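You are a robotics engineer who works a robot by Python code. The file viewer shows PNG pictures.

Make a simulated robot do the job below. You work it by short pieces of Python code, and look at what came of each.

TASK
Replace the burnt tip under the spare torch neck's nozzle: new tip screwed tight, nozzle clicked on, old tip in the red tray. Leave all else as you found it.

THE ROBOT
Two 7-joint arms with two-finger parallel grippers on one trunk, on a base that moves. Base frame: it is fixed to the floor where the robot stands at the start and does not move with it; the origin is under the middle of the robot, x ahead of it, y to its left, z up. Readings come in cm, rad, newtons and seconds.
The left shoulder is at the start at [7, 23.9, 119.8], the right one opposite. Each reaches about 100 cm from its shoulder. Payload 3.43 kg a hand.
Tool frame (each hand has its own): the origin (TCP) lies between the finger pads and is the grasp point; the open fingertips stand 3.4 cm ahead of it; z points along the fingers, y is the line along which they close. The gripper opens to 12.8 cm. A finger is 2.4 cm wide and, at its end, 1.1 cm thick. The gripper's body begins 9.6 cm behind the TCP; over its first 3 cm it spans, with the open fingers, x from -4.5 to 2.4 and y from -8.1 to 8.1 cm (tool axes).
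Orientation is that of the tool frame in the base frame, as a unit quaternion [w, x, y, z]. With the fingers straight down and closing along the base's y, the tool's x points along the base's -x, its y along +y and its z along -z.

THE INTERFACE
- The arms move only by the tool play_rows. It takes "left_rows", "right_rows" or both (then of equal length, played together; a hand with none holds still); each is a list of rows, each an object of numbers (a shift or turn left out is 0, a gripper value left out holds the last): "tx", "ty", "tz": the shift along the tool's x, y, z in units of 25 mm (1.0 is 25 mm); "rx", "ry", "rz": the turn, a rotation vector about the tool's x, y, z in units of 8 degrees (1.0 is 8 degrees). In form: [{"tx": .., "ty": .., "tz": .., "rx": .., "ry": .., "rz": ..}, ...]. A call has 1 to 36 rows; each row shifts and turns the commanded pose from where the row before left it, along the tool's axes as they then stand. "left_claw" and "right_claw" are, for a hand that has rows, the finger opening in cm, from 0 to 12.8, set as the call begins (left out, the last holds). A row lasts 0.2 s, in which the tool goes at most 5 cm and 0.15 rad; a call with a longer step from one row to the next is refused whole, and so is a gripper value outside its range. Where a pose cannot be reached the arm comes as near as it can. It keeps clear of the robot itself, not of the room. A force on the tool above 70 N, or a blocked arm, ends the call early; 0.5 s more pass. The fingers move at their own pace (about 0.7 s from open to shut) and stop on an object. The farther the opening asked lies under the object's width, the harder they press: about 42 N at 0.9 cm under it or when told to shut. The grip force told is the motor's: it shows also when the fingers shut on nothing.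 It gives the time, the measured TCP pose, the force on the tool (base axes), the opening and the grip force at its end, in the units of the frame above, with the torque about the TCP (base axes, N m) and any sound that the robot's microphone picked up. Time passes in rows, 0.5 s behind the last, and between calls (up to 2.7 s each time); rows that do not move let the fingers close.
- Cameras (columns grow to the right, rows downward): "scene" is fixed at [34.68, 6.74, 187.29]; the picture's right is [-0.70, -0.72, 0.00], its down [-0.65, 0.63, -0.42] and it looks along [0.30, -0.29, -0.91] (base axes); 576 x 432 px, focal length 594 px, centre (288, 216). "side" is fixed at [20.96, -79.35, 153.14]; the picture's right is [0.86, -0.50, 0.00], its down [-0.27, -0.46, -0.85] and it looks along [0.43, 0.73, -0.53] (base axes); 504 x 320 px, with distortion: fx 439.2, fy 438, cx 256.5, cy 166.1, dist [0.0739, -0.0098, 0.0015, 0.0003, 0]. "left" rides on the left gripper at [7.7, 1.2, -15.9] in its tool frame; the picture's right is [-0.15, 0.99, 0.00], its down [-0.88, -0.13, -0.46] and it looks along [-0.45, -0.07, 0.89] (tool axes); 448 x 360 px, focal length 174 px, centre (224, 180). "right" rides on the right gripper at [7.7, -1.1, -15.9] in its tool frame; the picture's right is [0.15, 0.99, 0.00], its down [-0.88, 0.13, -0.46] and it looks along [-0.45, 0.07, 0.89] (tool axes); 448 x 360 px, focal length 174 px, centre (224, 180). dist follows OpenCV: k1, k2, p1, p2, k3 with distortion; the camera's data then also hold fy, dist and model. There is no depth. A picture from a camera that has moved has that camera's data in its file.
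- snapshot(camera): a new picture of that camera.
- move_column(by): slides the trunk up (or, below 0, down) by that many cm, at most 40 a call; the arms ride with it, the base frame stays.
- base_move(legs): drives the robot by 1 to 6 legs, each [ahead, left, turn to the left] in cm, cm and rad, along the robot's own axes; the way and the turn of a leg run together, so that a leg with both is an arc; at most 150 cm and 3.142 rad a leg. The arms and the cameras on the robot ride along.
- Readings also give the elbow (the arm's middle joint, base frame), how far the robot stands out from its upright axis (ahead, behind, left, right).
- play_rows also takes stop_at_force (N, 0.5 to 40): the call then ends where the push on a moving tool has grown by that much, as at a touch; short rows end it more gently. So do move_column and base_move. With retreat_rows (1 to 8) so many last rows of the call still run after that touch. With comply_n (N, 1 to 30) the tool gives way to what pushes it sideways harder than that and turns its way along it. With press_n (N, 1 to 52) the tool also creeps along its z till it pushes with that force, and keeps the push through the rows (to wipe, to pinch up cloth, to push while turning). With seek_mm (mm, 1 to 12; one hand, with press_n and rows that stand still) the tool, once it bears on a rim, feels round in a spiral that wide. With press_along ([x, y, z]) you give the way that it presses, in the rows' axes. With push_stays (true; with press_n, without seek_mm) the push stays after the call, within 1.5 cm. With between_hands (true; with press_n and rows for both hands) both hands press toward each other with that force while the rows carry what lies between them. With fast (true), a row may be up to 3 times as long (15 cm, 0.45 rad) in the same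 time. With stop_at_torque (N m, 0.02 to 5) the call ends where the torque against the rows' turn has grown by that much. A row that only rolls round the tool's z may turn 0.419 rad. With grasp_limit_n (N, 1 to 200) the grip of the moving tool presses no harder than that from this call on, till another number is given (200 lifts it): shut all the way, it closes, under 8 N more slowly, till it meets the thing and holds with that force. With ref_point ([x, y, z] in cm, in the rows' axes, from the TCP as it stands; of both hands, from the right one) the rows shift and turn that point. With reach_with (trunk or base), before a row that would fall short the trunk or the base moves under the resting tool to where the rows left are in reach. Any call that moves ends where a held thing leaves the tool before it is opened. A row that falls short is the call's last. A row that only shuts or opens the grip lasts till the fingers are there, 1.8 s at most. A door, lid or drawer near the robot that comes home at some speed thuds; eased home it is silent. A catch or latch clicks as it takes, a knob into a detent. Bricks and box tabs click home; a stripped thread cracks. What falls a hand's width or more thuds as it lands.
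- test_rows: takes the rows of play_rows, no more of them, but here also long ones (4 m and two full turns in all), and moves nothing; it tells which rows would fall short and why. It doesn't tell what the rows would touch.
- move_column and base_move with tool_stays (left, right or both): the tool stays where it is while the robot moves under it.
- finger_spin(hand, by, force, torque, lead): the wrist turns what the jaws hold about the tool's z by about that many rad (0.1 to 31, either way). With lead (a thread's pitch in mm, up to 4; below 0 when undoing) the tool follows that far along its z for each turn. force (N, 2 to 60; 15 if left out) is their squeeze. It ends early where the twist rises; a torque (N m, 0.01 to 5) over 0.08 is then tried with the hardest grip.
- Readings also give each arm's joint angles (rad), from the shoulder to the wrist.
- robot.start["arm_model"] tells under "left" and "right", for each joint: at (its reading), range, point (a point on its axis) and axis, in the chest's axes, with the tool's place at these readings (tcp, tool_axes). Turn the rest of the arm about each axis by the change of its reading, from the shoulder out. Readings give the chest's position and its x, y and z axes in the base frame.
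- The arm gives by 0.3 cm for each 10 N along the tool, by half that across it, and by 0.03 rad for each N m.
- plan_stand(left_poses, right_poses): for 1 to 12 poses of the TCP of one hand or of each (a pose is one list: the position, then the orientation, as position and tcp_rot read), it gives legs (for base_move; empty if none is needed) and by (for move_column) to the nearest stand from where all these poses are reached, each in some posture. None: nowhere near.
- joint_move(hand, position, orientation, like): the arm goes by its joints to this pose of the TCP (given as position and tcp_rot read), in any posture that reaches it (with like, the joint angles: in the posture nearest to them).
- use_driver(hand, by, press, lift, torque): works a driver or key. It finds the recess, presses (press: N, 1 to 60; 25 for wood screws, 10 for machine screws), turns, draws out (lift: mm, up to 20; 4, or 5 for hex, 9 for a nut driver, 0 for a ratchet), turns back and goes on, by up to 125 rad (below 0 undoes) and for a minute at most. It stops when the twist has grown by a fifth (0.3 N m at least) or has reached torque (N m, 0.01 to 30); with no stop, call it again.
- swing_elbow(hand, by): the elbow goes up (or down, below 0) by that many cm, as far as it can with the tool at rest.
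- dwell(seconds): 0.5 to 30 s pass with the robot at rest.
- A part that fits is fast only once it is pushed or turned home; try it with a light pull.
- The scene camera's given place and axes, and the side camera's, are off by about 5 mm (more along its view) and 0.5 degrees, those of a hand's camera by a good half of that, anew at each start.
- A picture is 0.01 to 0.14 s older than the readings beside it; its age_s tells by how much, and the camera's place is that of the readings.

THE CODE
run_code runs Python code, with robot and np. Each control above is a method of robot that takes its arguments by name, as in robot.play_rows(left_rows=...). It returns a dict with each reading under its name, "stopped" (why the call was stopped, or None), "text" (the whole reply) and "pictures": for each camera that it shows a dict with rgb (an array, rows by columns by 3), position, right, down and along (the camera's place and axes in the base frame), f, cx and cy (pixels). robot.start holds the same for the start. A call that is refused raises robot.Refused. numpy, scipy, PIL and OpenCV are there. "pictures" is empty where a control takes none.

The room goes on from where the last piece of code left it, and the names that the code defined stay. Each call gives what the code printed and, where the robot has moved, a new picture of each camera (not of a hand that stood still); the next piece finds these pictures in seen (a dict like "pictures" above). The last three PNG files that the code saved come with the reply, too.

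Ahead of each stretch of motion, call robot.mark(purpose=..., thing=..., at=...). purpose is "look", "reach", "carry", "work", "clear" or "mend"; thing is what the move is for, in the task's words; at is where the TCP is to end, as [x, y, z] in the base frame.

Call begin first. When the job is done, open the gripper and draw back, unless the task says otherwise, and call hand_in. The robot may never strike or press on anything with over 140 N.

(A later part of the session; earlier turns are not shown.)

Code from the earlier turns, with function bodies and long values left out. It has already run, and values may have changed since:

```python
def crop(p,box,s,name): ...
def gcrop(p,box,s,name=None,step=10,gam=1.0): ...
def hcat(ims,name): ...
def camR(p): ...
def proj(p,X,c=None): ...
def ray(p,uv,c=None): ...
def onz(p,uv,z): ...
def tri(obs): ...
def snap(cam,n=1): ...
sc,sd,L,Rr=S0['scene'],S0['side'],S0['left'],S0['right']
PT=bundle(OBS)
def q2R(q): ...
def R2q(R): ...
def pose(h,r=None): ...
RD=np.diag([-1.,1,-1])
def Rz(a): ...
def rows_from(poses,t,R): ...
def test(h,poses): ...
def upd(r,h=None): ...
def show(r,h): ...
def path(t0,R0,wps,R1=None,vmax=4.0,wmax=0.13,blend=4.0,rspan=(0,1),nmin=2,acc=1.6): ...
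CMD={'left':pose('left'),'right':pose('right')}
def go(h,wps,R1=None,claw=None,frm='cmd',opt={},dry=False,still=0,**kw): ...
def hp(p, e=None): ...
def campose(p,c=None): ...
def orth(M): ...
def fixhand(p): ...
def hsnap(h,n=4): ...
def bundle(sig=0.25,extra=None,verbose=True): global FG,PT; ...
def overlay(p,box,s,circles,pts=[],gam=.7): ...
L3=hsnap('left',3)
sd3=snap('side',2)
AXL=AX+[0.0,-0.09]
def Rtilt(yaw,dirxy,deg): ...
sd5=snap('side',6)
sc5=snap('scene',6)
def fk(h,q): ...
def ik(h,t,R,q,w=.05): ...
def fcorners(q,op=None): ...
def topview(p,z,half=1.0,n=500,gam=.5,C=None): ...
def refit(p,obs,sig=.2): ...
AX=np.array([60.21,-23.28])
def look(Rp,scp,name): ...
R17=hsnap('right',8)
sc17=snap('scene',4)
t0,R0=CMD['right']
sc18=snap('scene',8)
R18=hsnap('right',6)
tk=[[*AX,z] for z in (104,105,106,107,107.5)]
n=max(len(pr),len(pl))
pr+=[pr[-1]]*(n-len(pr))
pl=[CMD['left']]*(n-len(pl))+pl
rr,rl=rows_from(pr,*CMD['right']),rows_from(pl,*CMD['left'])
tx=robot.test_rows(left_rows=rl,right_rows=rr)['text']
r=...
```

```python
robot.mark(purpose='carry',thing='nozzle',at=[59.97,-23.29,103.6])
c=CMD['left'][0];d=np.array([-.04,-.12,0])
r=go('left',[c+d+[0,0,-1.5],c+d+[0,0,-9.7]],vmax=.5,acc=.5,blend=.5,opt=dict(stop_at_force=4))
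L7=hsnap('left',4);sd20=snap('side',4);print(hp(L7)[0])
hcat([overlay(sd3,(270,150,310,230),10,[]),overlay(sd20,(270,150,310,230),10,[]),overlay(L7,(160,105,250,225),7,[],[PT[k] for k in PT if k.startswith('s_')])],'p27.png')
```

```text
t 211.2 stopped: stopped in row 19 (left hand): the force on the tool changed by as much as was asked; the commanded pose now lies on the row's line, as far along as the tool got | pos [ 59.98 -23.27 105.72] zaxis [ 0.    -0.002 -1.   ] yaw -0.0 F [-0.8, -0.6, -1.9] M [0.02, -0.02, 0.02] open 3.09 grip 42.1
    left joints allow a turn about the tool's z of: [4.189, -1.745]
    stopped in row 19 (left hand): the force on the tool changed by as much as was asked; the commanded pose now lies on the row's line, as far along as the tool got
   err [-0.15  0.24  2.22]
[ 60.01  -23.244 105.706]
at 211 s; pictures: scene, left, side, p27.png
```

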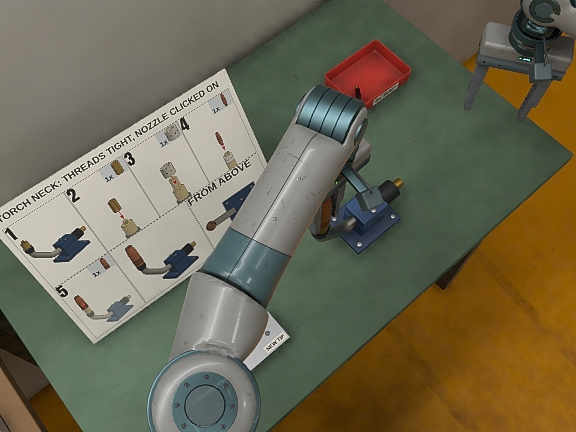

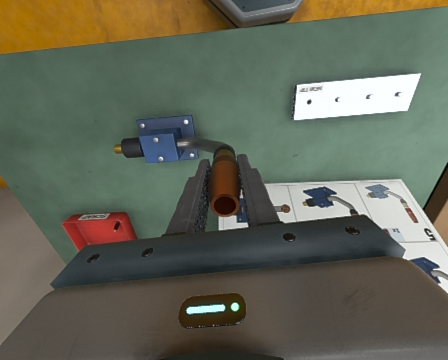

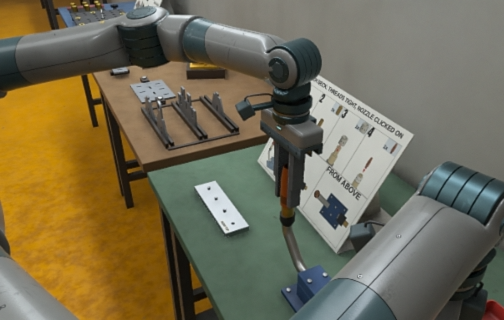

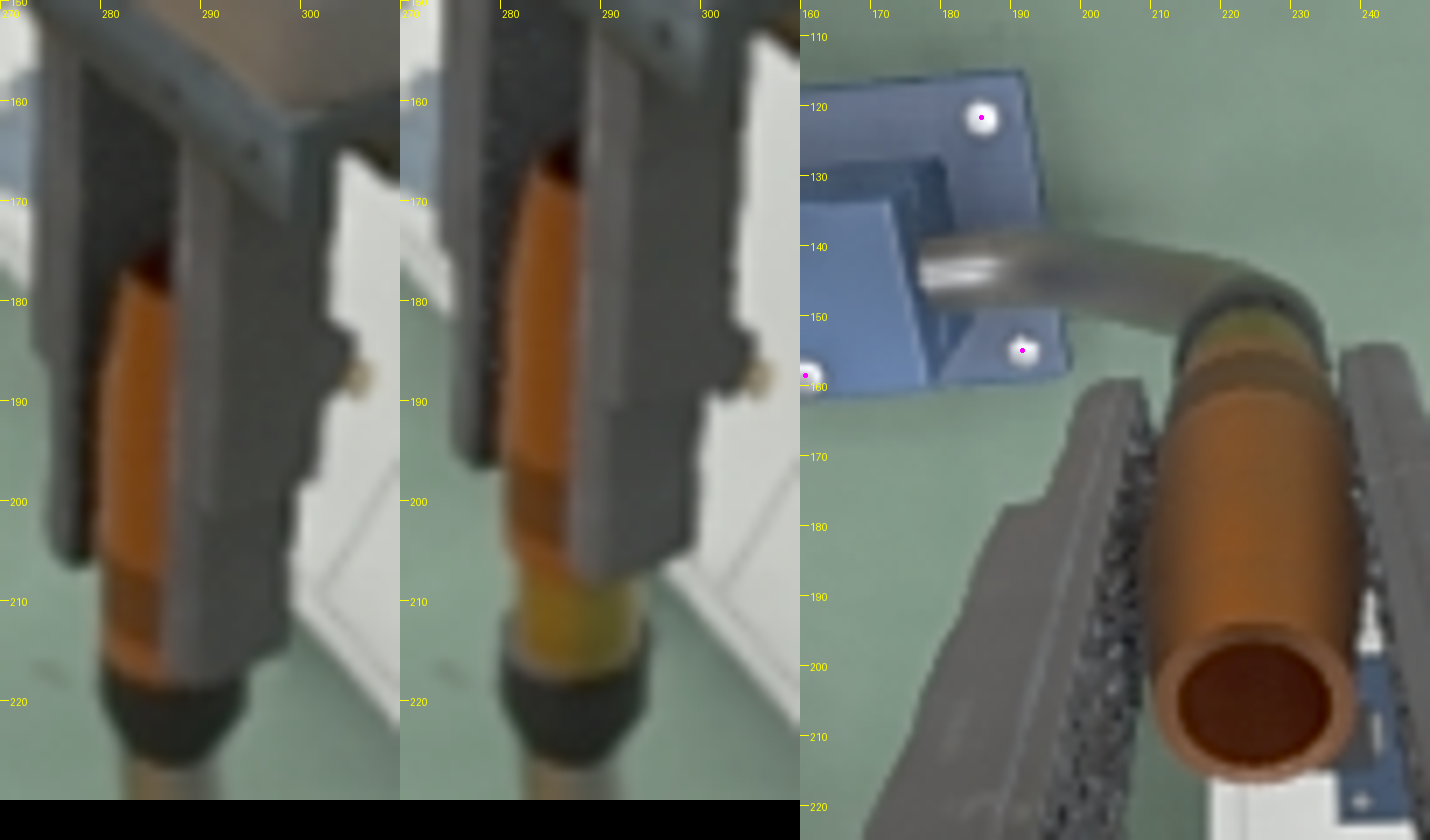

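```python
robot.mark(purpose='work',thing='nozzle',at=[59.97,-23.29,103.3])
rows=[{'tx':.016,'ty':-.016,'tz':.02}]+[{'tz':.08}]*17
r=upd(robot.play_rows(left_rows=rows,stop_at_force=25));show(r,'left')
L8=hsnap('left',4);sd21=snap('side',4);print(hp(L8)[0])
hcat([overlay(sd3,(270,150,310,230),10,[]),overlay(sd21,(270,150,310,230),10,[]),overlay(L8,(160,105,250,225),7,[],[PT[k] for k in PT if k.startswith('s_')])],'p28.png')
```

```text
t 215.2 stopped: None | pos [ 59.98 -23.33 103.3 ] zaxis [ 0.  0. -1.] yaw -0.0 F [-1.7, 0.2, 22.7] M [0.22, 0.1, -0.04] open 3.09 grip 41.8
    left joints allow a turn about the tool's z of: [4.189, -1.745]
    heard: snap
[ 59.934 -23.257 103.294]
at 215 s; pictures: scene, left, side, p28.png
```

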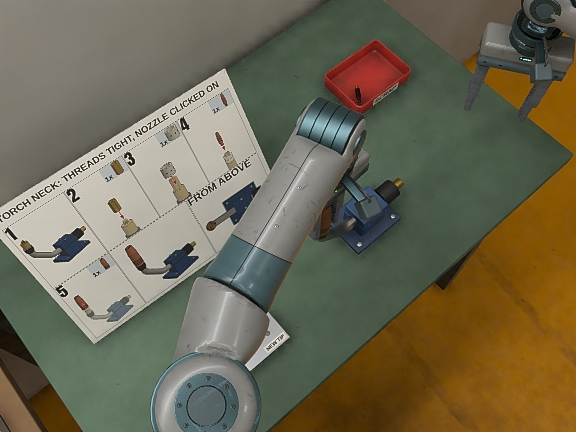

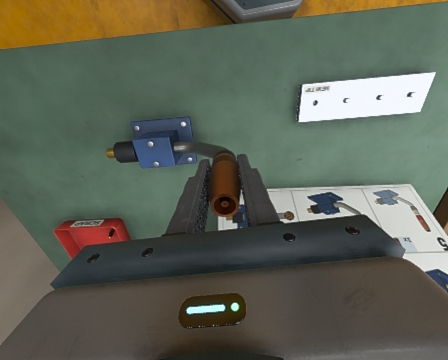

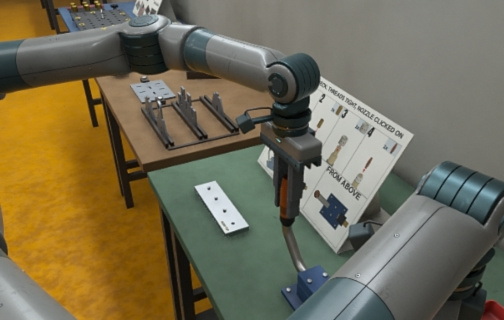

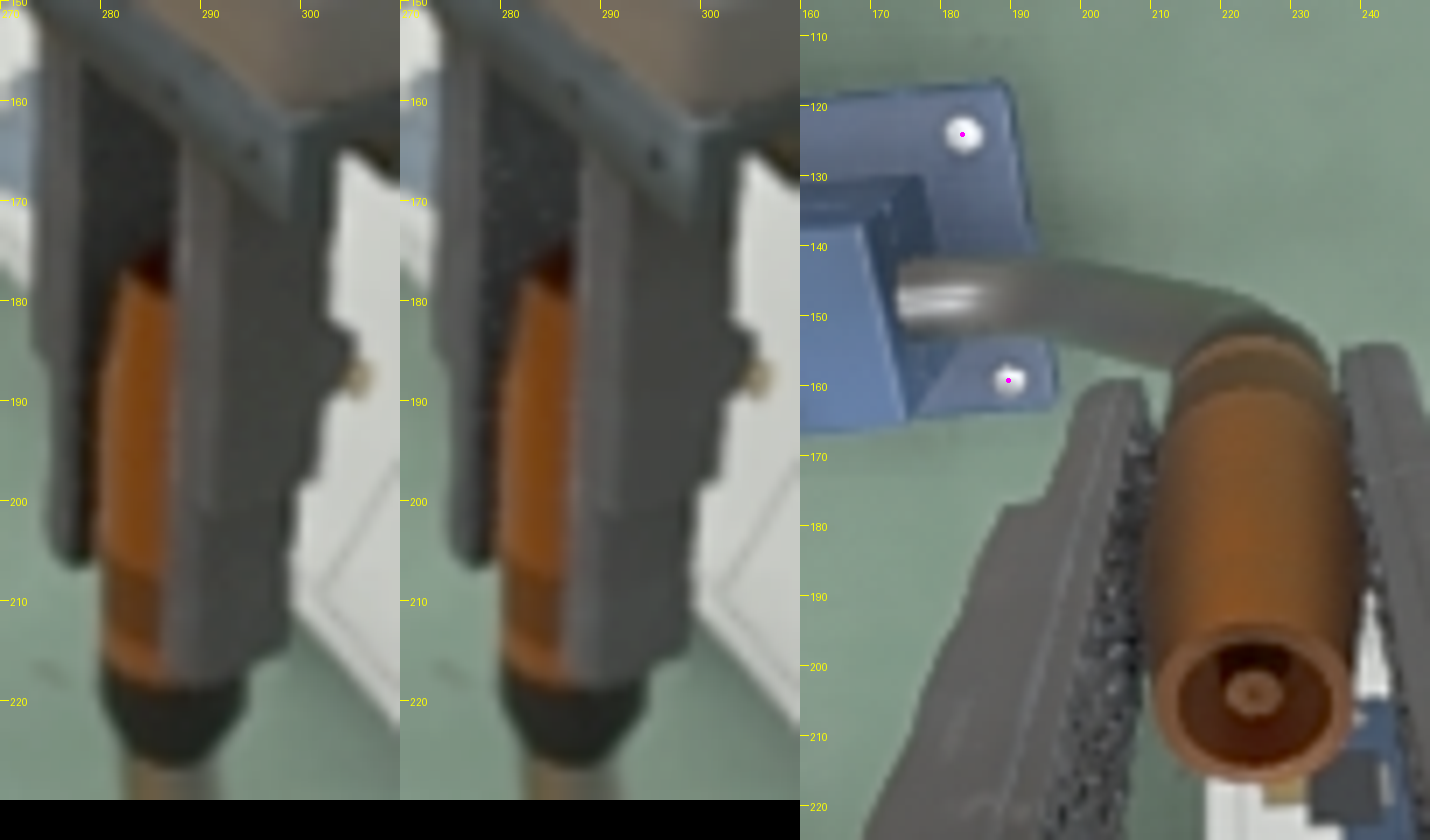

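```python
r=upd(robot.play_rows(left_rows=[{'tz':-.1}]*3));show(r,'left')
fz=r['left_wrist_force'][2]+1.7
dz=min(.5,max(0,(fz+4)*.033))
r=upd(robot.play_rows(left_rows=[{'tz':-dz/2.5/2}]*2+[{}]*2));show(r,'left');print(dz,r.get('left_mean force'))
```

```text
t 216.1 stopped: None | pos [ 59.98 -23.33 103.3 ] zaxis [ 0.  0. -1.] yaw -0.0 F [-1.5, 1.4, 6.1] M [0.07, -0.03, 0.02] open 3.09 grip 42.3
    left joints allow a turn about the tool's z of: [4.189, -1.745]
t 217.0 stopped: None | pos [ 59.99 -23.33 103.3 ] zaxis [ 0.  0. -1.] yaw -0.0 F [-2.6, 2.0, -1.4] M [-0.01, -0.05, 0.03] open 3.09 grip 42.2
    left joints allow a turn about the tool's z of: [4.189, -1.745]
0.3894 [-2.25, 2.08, -0.91]
at 217 s; pictures: scene, side
```

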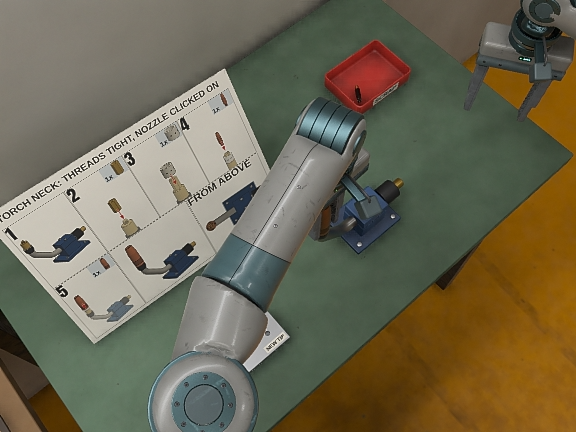

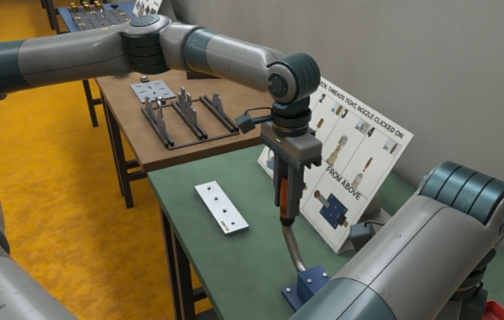

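```python
r=upd(robot.play_rows(left_rows=[{'tz':-.045}]*2+[{}]*2));show(r,'left');print(r.get('left_mean force'))
```

```text
t 217.9 stopped: None | pos [ 60.   -23.33 103.3 ] zaxis [-0.004  0.002 -1.   ] yaw 0.11 F [-3.4, 1.5, -8.0] M [0.03, -0.01, 0.02] open 3.09 grip 41.9
    left joints allow a turn about the tool's z of: [4.189, -1.745]
[-2.21, 2.25, -7.57]
at 218 s; pictures: scene, side
```

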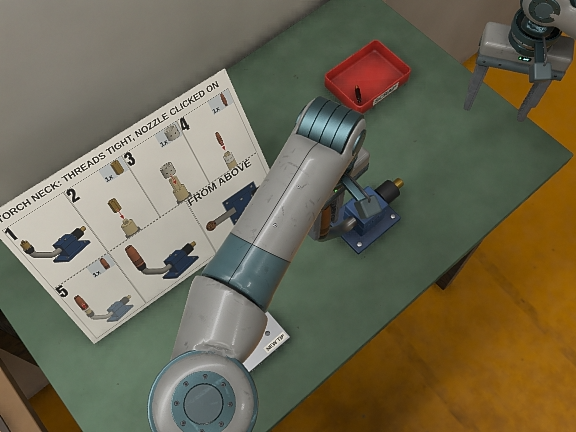

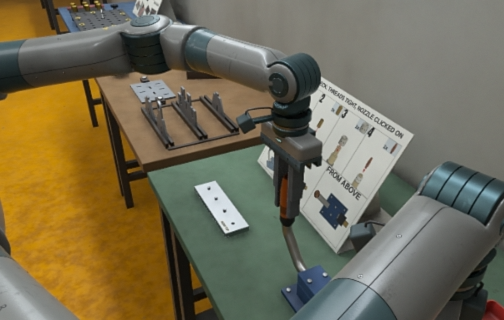

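```python
t0=pose('left')[0]
robot.mark(purpose='clear',thing='nozzle',at=[56,-2,119])
ps=[(t0,RD)]*3+path(t0,RD,[t0+[0,0,15],[56,-2,119]],blend=4,acc=1.2)
r=upd(robot.play_rows(left_rows=rows_from(ps,t0,RD),left_claw=8));show(r,'left')
scF=snap('scene',5);sdF=snap('side',5)
hcat([gcrop(sd,(272,165,304,230),10),gcrop(sdF,(272,165,304,230),10),gcrop(sc,(304,188,338,248),10),gcrop(scF,(304,188,338,248),10),gcrop(scF,(318,32,416,122),4)],'p29.png')
```

```text
t 222.4 stopped: None | pos [ 55.97  -2.12 119.43] zaxis [ 0.004 -0.004 -1.   ] yaw 0.11 F [0.3, 0.3, -0.1] M [-0.03, -0.02, -0.02] open 7.98 grip 0.0
    left joints allow a turn about the tool's z of: [4.363, -2.269]
at 222 s; pictures: scene, left, side, p29.png
```

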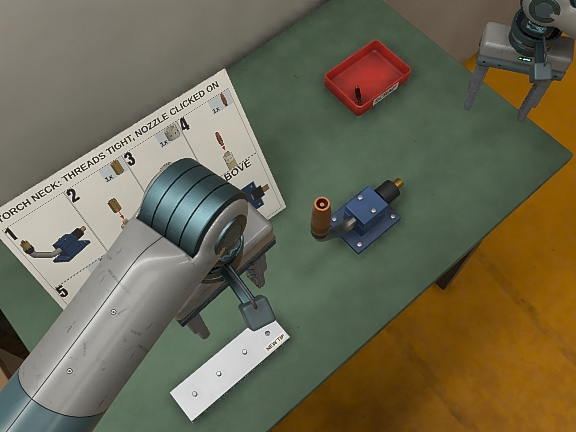

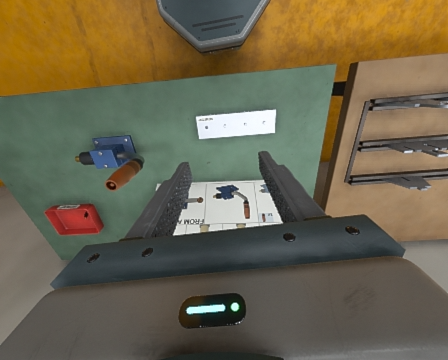

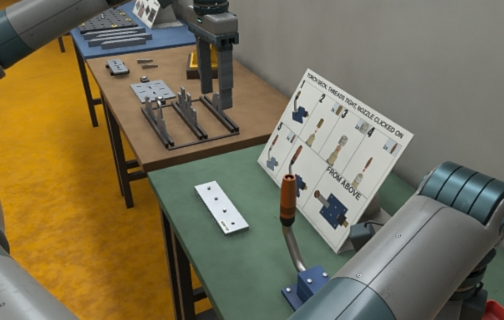

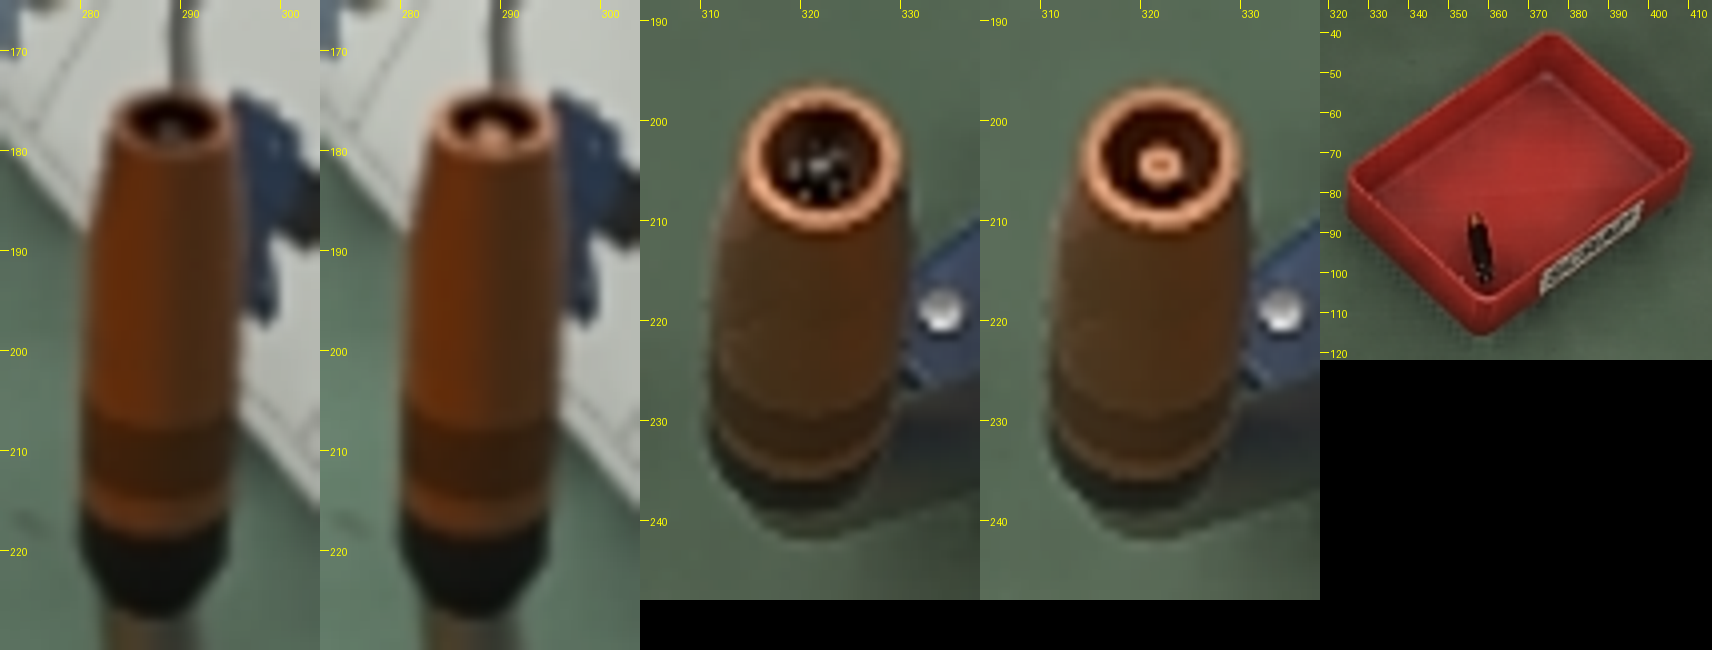

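Request:
hand_in()

```text
Handed in.
```

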